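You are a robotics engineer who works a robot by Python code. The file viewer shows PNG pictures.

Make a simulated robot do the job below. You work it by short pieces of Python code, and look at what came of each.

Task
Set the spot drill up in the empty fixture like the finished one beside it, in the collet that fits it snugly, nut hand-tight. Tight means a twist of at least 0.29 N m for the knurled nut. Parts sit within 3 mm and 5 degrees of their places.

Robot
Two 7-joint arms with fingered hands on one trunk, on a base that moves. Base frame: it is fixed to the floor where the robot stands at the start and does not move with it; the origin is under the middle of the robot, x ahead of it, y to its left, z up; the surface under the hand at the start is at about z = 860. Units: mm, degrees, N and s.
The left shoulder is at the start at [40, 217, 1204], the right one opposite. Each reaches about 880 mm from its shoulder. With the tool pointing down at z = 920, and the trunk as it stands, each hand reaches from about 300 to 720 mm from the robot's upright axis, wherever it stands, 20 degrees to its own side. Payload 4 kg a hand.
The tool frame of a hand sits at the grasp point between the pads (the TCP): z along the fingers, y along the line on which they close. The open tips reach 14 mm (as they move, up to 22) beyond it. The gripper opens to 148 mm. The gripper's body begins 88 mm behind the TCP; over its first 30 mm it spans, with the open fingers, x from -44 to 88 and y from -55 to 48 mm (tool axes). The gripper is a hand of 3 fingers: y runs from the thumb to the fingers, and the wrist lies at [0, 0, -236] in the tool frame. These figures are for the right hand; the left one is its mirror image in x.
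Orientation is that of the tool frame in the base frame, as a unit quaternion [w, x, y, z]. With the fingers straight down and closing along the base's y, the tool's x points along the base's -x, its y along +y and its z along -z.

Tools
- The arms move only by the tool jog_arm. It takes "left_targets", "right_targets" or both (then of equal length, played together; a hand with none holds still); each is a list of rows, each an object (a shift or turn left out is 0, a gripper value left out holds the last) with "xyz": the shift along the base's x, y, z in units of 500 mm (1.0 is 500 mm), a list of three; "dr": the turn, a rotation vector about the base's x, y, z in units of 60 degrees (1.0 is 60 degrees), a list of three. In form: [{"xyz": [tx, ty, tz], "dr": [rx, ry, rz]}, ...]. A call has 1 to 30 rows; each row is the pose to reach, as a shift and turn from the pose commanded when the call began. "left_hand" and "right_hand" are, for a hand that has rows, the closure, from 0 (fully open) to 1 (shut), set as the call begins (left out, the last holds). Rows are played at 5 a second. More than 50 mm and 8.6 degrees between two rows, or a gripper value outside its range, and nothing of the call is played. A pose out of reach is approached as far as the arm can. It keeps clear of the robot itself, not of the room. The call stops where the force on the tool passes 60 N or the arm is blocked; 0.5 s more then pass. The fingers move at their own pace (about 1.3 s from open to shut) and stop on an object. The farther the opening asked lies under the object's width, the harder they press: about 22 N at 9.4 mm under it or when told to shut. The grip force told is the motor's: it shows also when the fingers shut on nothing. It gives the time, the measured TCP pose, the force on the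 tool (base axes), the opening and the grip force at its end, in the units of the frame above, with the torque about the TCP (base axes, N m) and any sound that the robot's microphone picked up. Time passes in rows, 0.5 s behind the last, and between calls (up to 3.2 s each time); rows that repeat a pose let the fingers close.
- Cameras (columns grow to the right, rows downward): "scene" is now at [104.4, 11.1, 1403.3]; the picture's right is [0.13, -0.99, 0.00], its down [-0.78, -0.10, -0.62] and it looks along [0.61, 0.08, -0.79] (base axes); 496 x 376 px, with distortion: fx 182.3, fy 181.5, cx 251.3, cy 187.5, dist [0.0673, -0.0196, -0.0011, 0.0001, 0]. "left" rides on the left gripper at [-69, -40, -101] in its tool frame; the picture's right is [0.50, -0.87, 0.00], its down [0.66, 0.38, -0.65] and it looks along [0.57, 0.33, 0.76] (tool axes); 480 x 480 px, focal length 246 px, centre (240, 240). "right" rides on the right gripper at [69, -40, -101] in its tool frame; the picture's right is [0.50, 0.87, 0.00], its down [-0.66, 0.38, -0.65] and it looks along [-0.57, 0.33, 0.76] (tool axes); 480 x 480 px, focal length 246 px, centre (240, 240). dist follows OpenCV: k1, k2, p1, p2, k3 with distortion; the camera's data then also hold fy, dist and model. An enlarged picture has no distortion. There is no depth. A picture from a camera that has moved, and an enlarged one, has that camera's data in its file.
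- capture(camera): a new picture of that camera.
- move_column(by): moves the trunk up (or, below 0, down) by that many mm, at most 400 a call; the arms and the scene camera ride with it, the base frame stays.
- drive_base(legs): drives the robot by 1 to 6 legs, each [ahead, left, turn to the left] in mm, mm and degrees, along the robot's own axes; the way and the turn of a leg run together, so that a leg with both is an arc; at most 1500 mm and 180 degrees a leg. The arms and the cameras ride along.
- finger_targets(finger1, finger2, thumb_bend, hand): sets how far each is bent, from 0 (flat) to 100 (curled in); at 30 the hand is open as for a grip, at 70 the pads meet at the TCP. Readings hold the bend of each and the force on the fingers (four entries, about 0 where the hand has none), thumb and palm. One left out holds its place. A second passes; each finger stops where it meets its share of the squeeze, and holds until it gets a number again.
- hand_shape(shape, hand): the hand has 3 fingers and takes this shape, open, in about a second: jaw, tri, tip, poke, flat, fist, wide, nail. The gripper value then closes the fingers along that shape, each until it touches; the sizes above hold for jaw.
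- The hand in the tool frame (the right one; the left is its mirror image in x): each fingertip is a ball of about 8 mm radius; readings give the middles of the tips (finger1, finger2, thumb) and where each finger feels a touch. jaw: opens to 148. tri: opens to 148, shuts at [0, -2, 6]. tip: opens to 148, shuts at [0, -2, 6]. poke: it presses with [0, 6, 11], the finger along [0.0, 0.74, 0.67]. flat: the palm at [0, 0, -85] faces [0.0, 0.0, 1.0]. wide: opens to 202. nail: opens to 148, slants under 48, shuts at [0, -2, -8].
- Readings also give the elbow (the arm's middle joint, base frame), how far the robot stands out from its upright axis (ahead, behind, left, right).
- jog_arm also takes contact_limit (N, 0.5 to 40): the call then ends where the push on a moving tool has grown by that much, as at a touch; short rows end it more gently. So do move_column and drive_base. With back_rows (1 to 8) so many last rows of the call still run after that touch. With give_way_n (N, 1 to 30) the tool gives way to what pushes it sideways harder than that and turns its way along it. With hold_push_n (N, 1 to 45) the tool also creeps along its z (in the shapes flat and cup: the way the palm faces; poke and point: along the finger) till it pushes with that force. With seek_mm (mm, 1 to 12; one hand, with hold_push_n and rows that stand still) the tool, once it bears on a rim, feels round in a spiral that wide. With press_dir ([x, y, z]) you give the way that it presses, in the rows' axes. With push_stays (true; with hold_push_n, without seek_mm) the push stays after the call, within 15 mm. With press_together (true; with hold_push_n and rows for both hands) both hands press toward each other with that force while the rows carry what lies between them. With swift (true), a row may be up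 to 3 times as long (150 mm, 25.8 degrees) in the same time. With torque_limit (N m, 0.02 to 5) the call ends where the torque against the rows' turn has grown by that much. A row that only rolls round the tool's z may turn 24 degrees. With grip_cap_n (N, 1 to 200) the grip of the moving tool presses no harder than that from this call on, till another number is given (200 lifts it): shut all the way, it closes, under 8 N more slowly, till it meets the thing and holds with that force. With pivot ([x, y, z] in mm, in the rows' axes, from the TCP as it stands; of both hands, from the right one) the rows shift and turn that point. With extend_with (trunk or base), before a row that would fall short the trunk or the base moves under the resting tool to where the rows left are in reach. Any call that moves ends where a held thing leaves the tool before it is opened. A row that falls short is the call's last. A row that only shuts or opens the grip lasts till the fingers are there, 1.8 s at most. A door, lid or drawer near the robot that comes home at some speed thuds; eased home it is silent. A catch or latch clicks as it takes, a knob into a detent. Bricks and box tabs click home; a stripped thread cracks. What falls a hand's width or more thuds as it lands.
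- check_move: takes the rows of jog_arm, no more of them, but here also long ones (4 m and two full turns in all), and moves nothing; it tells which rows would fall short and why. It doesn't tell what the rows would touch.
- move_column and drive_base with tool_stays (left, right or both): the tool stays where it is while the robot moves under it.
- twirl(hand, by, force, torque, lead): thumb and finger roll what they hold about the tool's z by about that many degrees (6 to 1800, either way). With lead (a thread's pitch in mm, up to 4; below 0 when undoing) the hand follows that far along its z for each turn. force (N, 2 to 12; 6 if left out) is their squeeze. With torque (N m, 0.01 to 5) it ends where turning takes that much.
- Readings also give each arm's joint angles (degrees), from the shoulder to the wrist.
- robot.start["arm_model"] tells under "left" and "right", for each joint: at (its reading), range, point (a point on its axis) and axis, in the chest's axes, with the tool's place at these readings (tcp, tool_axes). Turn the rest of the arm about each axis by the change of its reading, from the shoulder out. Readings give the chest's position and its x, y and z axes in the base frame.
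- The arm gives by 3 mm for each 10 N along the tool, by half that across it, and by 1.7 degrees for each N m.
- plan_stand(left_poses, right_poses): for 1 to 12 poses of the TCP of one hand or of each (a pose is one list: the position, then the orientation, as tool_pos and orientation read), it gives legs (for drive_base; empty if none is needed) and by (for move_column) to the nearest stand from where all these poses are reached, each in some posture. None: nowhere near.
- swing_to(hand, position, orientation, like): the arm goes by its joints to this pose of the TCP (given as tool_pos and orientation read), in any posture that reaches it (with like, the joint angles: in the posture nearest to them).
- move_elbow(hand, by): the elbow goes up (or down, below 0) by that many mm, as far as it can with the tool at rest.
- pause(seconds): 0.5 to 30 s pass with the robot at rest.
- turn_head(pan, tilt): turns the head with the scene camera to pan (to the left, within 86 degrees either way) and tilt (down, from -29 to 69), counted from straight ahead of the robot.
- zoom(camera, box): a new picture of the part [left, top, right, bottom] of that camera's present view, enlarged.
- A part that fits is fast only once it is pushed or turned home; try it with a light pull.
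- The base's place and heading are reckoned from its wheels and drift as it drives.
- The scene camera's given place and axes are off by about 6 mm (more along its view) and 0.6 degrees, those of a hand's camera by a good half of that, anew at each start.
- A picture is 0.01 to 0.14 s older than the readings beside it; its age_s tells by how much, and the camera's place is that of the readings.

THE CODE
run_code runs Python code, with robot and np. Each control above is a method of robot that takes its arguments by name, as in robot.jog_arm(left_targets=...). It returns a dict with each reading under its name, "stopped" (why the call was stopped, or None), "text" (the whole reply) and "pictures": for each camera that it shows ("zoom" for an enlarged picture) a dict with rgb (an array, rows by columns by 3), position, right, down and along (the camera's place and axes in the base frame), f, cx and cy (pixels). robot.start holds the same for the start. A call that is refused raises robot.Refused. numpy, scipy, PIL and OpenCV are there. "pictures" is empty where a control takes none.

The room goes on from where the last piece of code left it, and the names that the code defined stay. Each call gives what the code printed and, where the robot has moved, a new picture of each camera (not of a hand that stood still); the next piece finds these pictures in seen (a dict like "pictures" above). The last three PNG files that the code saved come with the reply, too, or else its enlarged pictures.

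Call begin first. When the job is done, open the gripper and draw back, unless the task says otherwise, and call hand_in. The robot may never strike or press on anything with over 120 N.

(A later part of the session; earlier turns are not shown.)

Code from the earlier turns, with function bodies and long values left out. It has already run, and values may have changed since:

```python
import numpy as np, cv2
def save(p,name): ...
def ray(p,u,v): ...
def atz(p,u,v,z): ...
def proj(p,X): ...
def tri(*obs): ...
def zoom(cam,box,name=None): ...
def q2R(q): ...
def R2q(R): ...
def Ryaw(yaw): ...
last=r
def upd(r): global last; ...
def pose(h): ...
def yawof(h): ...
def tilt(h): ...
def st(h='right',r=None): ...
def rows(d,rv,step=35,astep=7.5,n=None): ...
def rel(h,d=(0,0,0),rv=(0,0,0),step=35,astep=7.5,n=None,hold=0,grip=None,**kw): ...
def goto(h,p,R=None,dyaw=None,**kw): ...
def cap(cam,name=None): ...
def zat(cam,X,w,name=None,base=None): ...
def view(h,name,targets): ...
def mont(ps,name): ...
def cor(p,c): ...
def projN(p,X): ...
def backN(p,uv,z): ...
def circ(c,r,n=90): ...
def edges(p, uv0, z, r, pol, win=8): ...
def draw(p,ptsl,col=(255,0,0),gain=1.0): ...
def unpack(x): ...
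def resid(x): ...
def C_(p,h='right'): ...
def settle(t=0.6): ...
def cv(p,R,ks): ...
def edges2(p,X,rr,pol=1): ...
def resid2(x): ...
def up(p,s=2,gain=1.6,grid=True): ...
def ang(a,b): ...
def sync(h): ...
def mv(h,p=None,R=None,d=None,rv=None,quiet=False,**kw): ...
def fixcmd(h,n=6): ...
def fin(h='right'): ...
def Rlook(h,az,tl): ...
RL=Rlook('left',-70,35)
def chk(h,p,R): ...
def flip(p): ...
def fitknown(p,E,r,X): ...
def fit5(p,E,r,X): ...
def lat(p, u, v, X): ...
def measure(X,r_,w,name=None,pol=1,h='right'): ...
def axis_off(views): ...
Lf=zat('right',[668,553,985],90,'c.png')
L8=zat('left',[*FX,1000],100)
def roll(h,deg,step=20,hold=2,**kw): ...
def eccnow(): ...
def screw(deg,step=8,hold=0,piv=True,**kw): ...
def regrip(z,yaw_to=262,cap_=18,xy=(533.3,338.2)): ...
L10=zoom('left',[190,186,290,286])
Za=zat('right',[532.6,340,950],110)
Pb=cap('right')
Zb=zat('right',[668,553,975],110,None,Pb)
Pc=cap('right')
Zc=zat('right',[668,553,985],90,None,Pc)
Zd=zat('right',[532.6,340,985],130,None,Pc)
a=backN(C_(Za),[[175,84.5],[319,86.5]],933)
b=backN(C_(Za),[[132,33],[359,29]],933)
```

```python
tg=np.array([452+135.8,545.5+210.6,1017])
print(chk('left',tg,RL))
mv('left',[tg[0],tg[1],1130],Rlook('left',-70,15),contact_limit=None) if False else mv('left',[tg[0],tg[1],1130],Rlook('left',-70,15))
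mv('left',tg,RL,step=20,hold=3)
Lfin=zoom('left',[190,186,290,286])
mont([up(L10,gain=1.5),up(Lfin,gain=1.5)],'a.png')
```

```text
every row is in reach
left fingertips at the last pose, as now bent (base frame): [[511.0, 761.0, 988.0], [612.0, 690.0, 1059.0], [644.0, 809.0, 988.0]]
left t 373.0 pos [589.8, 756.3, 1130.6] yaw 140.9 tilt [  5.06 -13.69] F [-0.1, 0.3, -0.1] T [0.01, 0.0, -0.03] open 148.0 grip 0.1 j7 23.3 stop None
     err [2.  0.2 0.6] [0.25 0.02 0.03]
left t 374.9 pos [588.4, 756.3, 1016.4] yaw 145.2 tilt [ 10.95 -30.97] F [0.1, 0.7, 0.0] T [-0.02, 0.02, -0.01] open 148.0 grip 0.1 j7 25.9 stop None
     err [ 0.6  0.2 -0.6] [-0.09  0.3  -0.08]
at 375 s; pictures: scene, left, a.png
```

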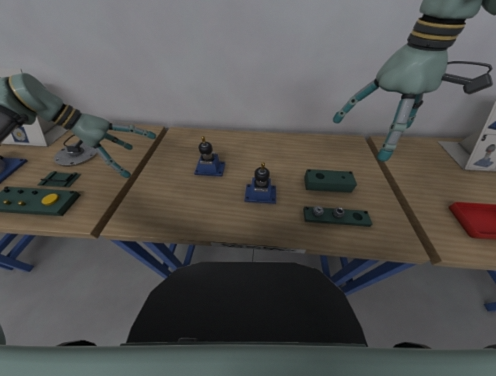

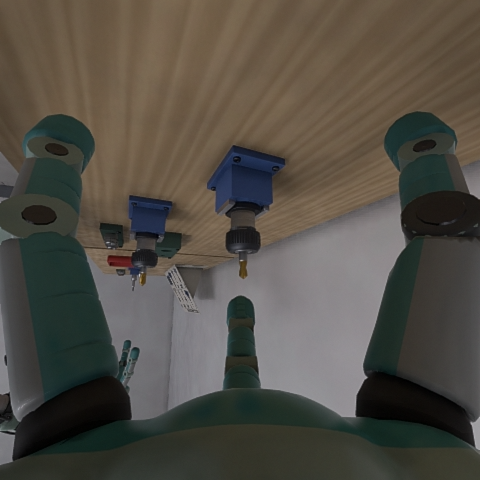

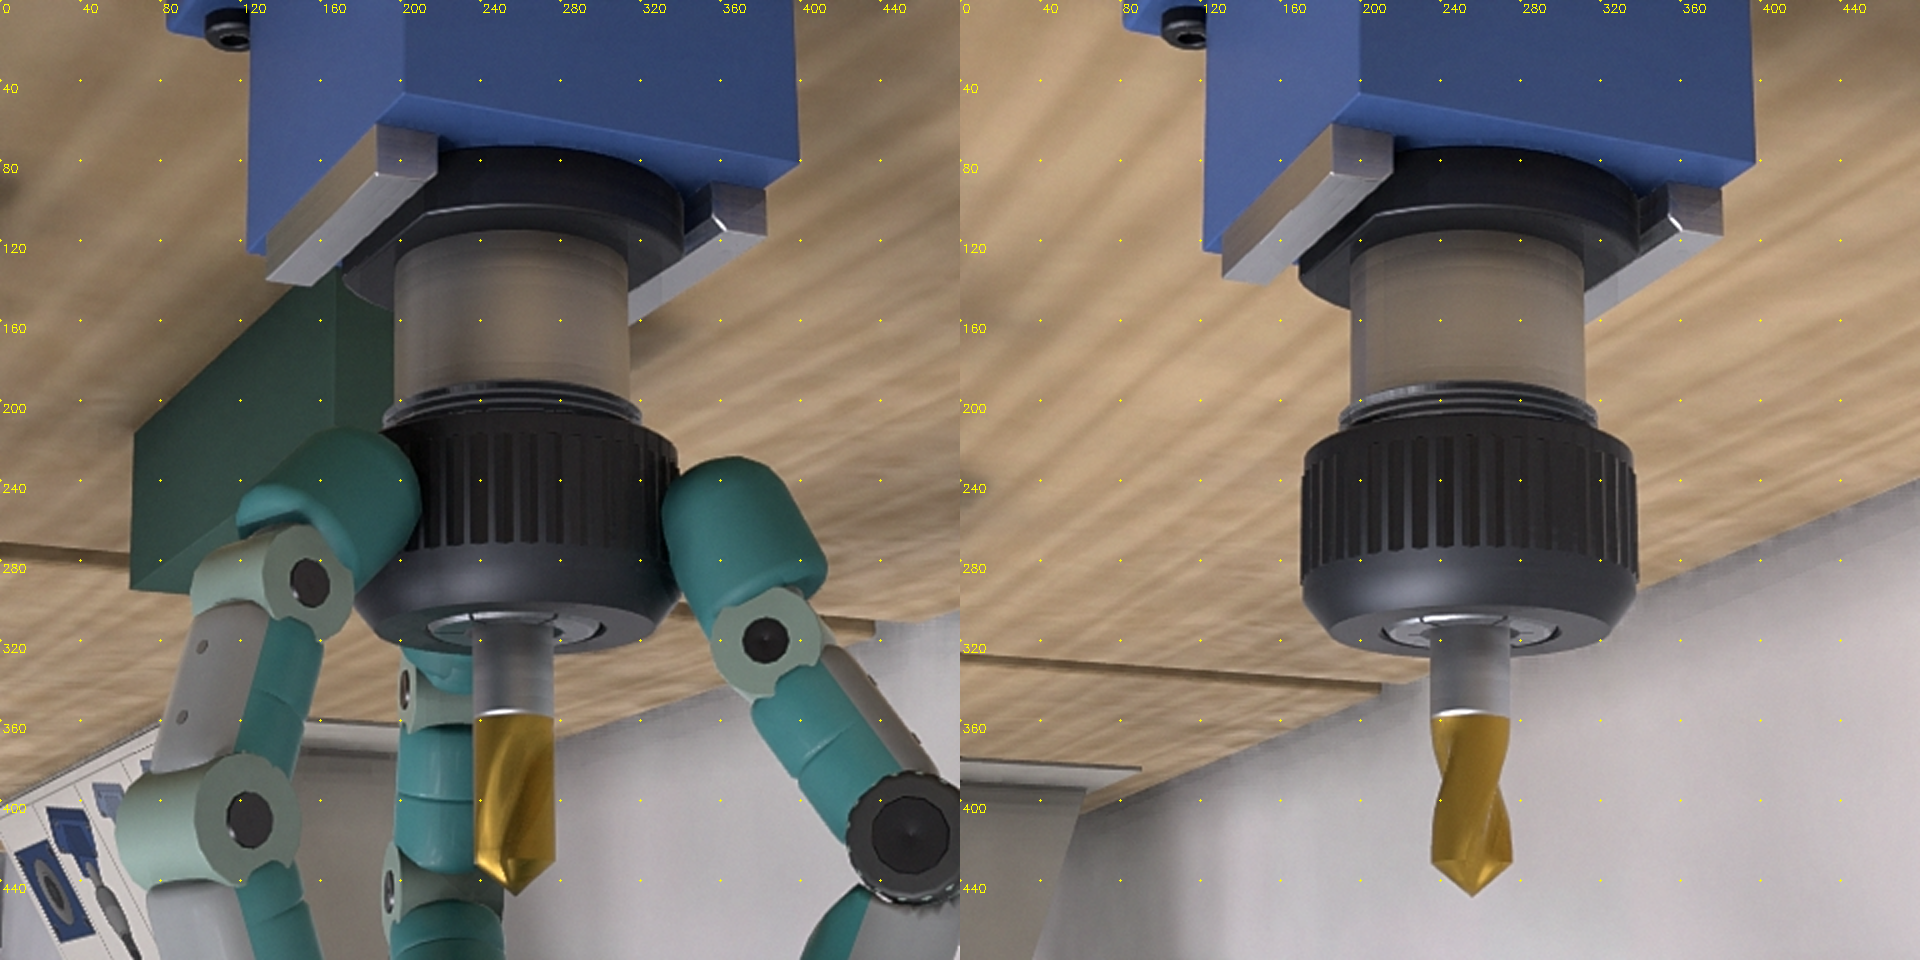

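```python
mv('left',[tg[0]-20,tg[1],1130],Rlook('left',-70,15))
mv('left',[420,720,1190],Ryaw(140),hold=2)
settle(2); st('left'); st('right')
Zs=zoom('scene',[180,120,400,240],'a.png')
```

```text
left t 376.8 pos [566.4, 757.6, 1128.1] yaw 141.0 tilt [  4.95 -14.  ] F [-1.0, 0.9, 0.4] T [0.02, -0.01, 0.0] open 148.0 grip 0.0 j7 26.8 stop None
     err [-1.4  1.5 -1.9] [-0.08  0.15  0.11]
left t 378.8 pos [419.8, 722.1, 1189.9] yaw 140.2 tilt [0.04 0.11] F [-0.2, 0.0, -0.5] T [0.02, -0.02, -0.02] open 148.0 grip 0.1 j7 40.1 stop None
     err [-0.2  2.1 -0.1] [ 0.11 -0.04  0.23]
left t 380.8 pos [420.0, 722.0, 1189.8] yaw 140.2 tilt [ 0.11 -0.04] F [-1.0, -0.1, 0.6] T [-0.02, -0.02, 0.01] open 148.0 grip 0.1 j7 40.1 stop None
right t 380.8 pos [470.9, 102.8, 1178.7] yaw 19.1 tilt [-0.07 -0.25] F [-0.3, -0.4, 0.0] T [0.0, 0.0, 0.0] open 148.1 grip 0.1 j7 78.2 stop None
at 381 s; pictures: scene, left, a.png
```

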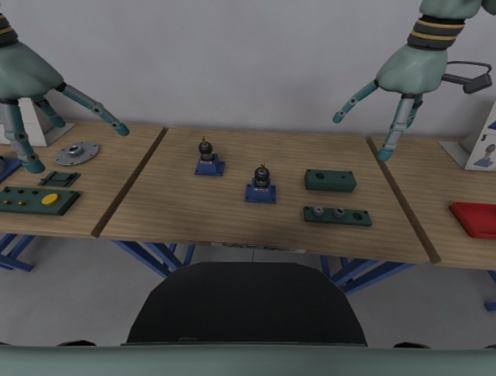

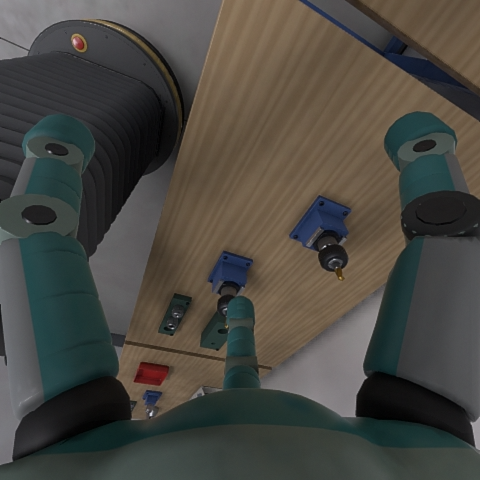

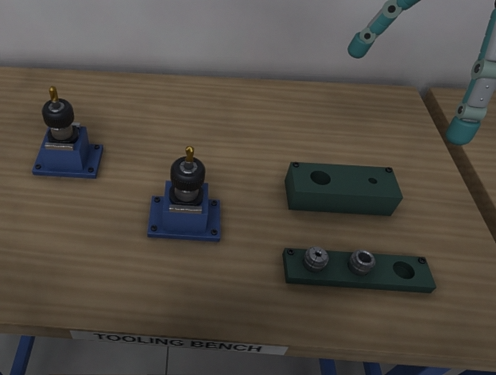

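Request:
hand_in()

```text
Handed in.
```

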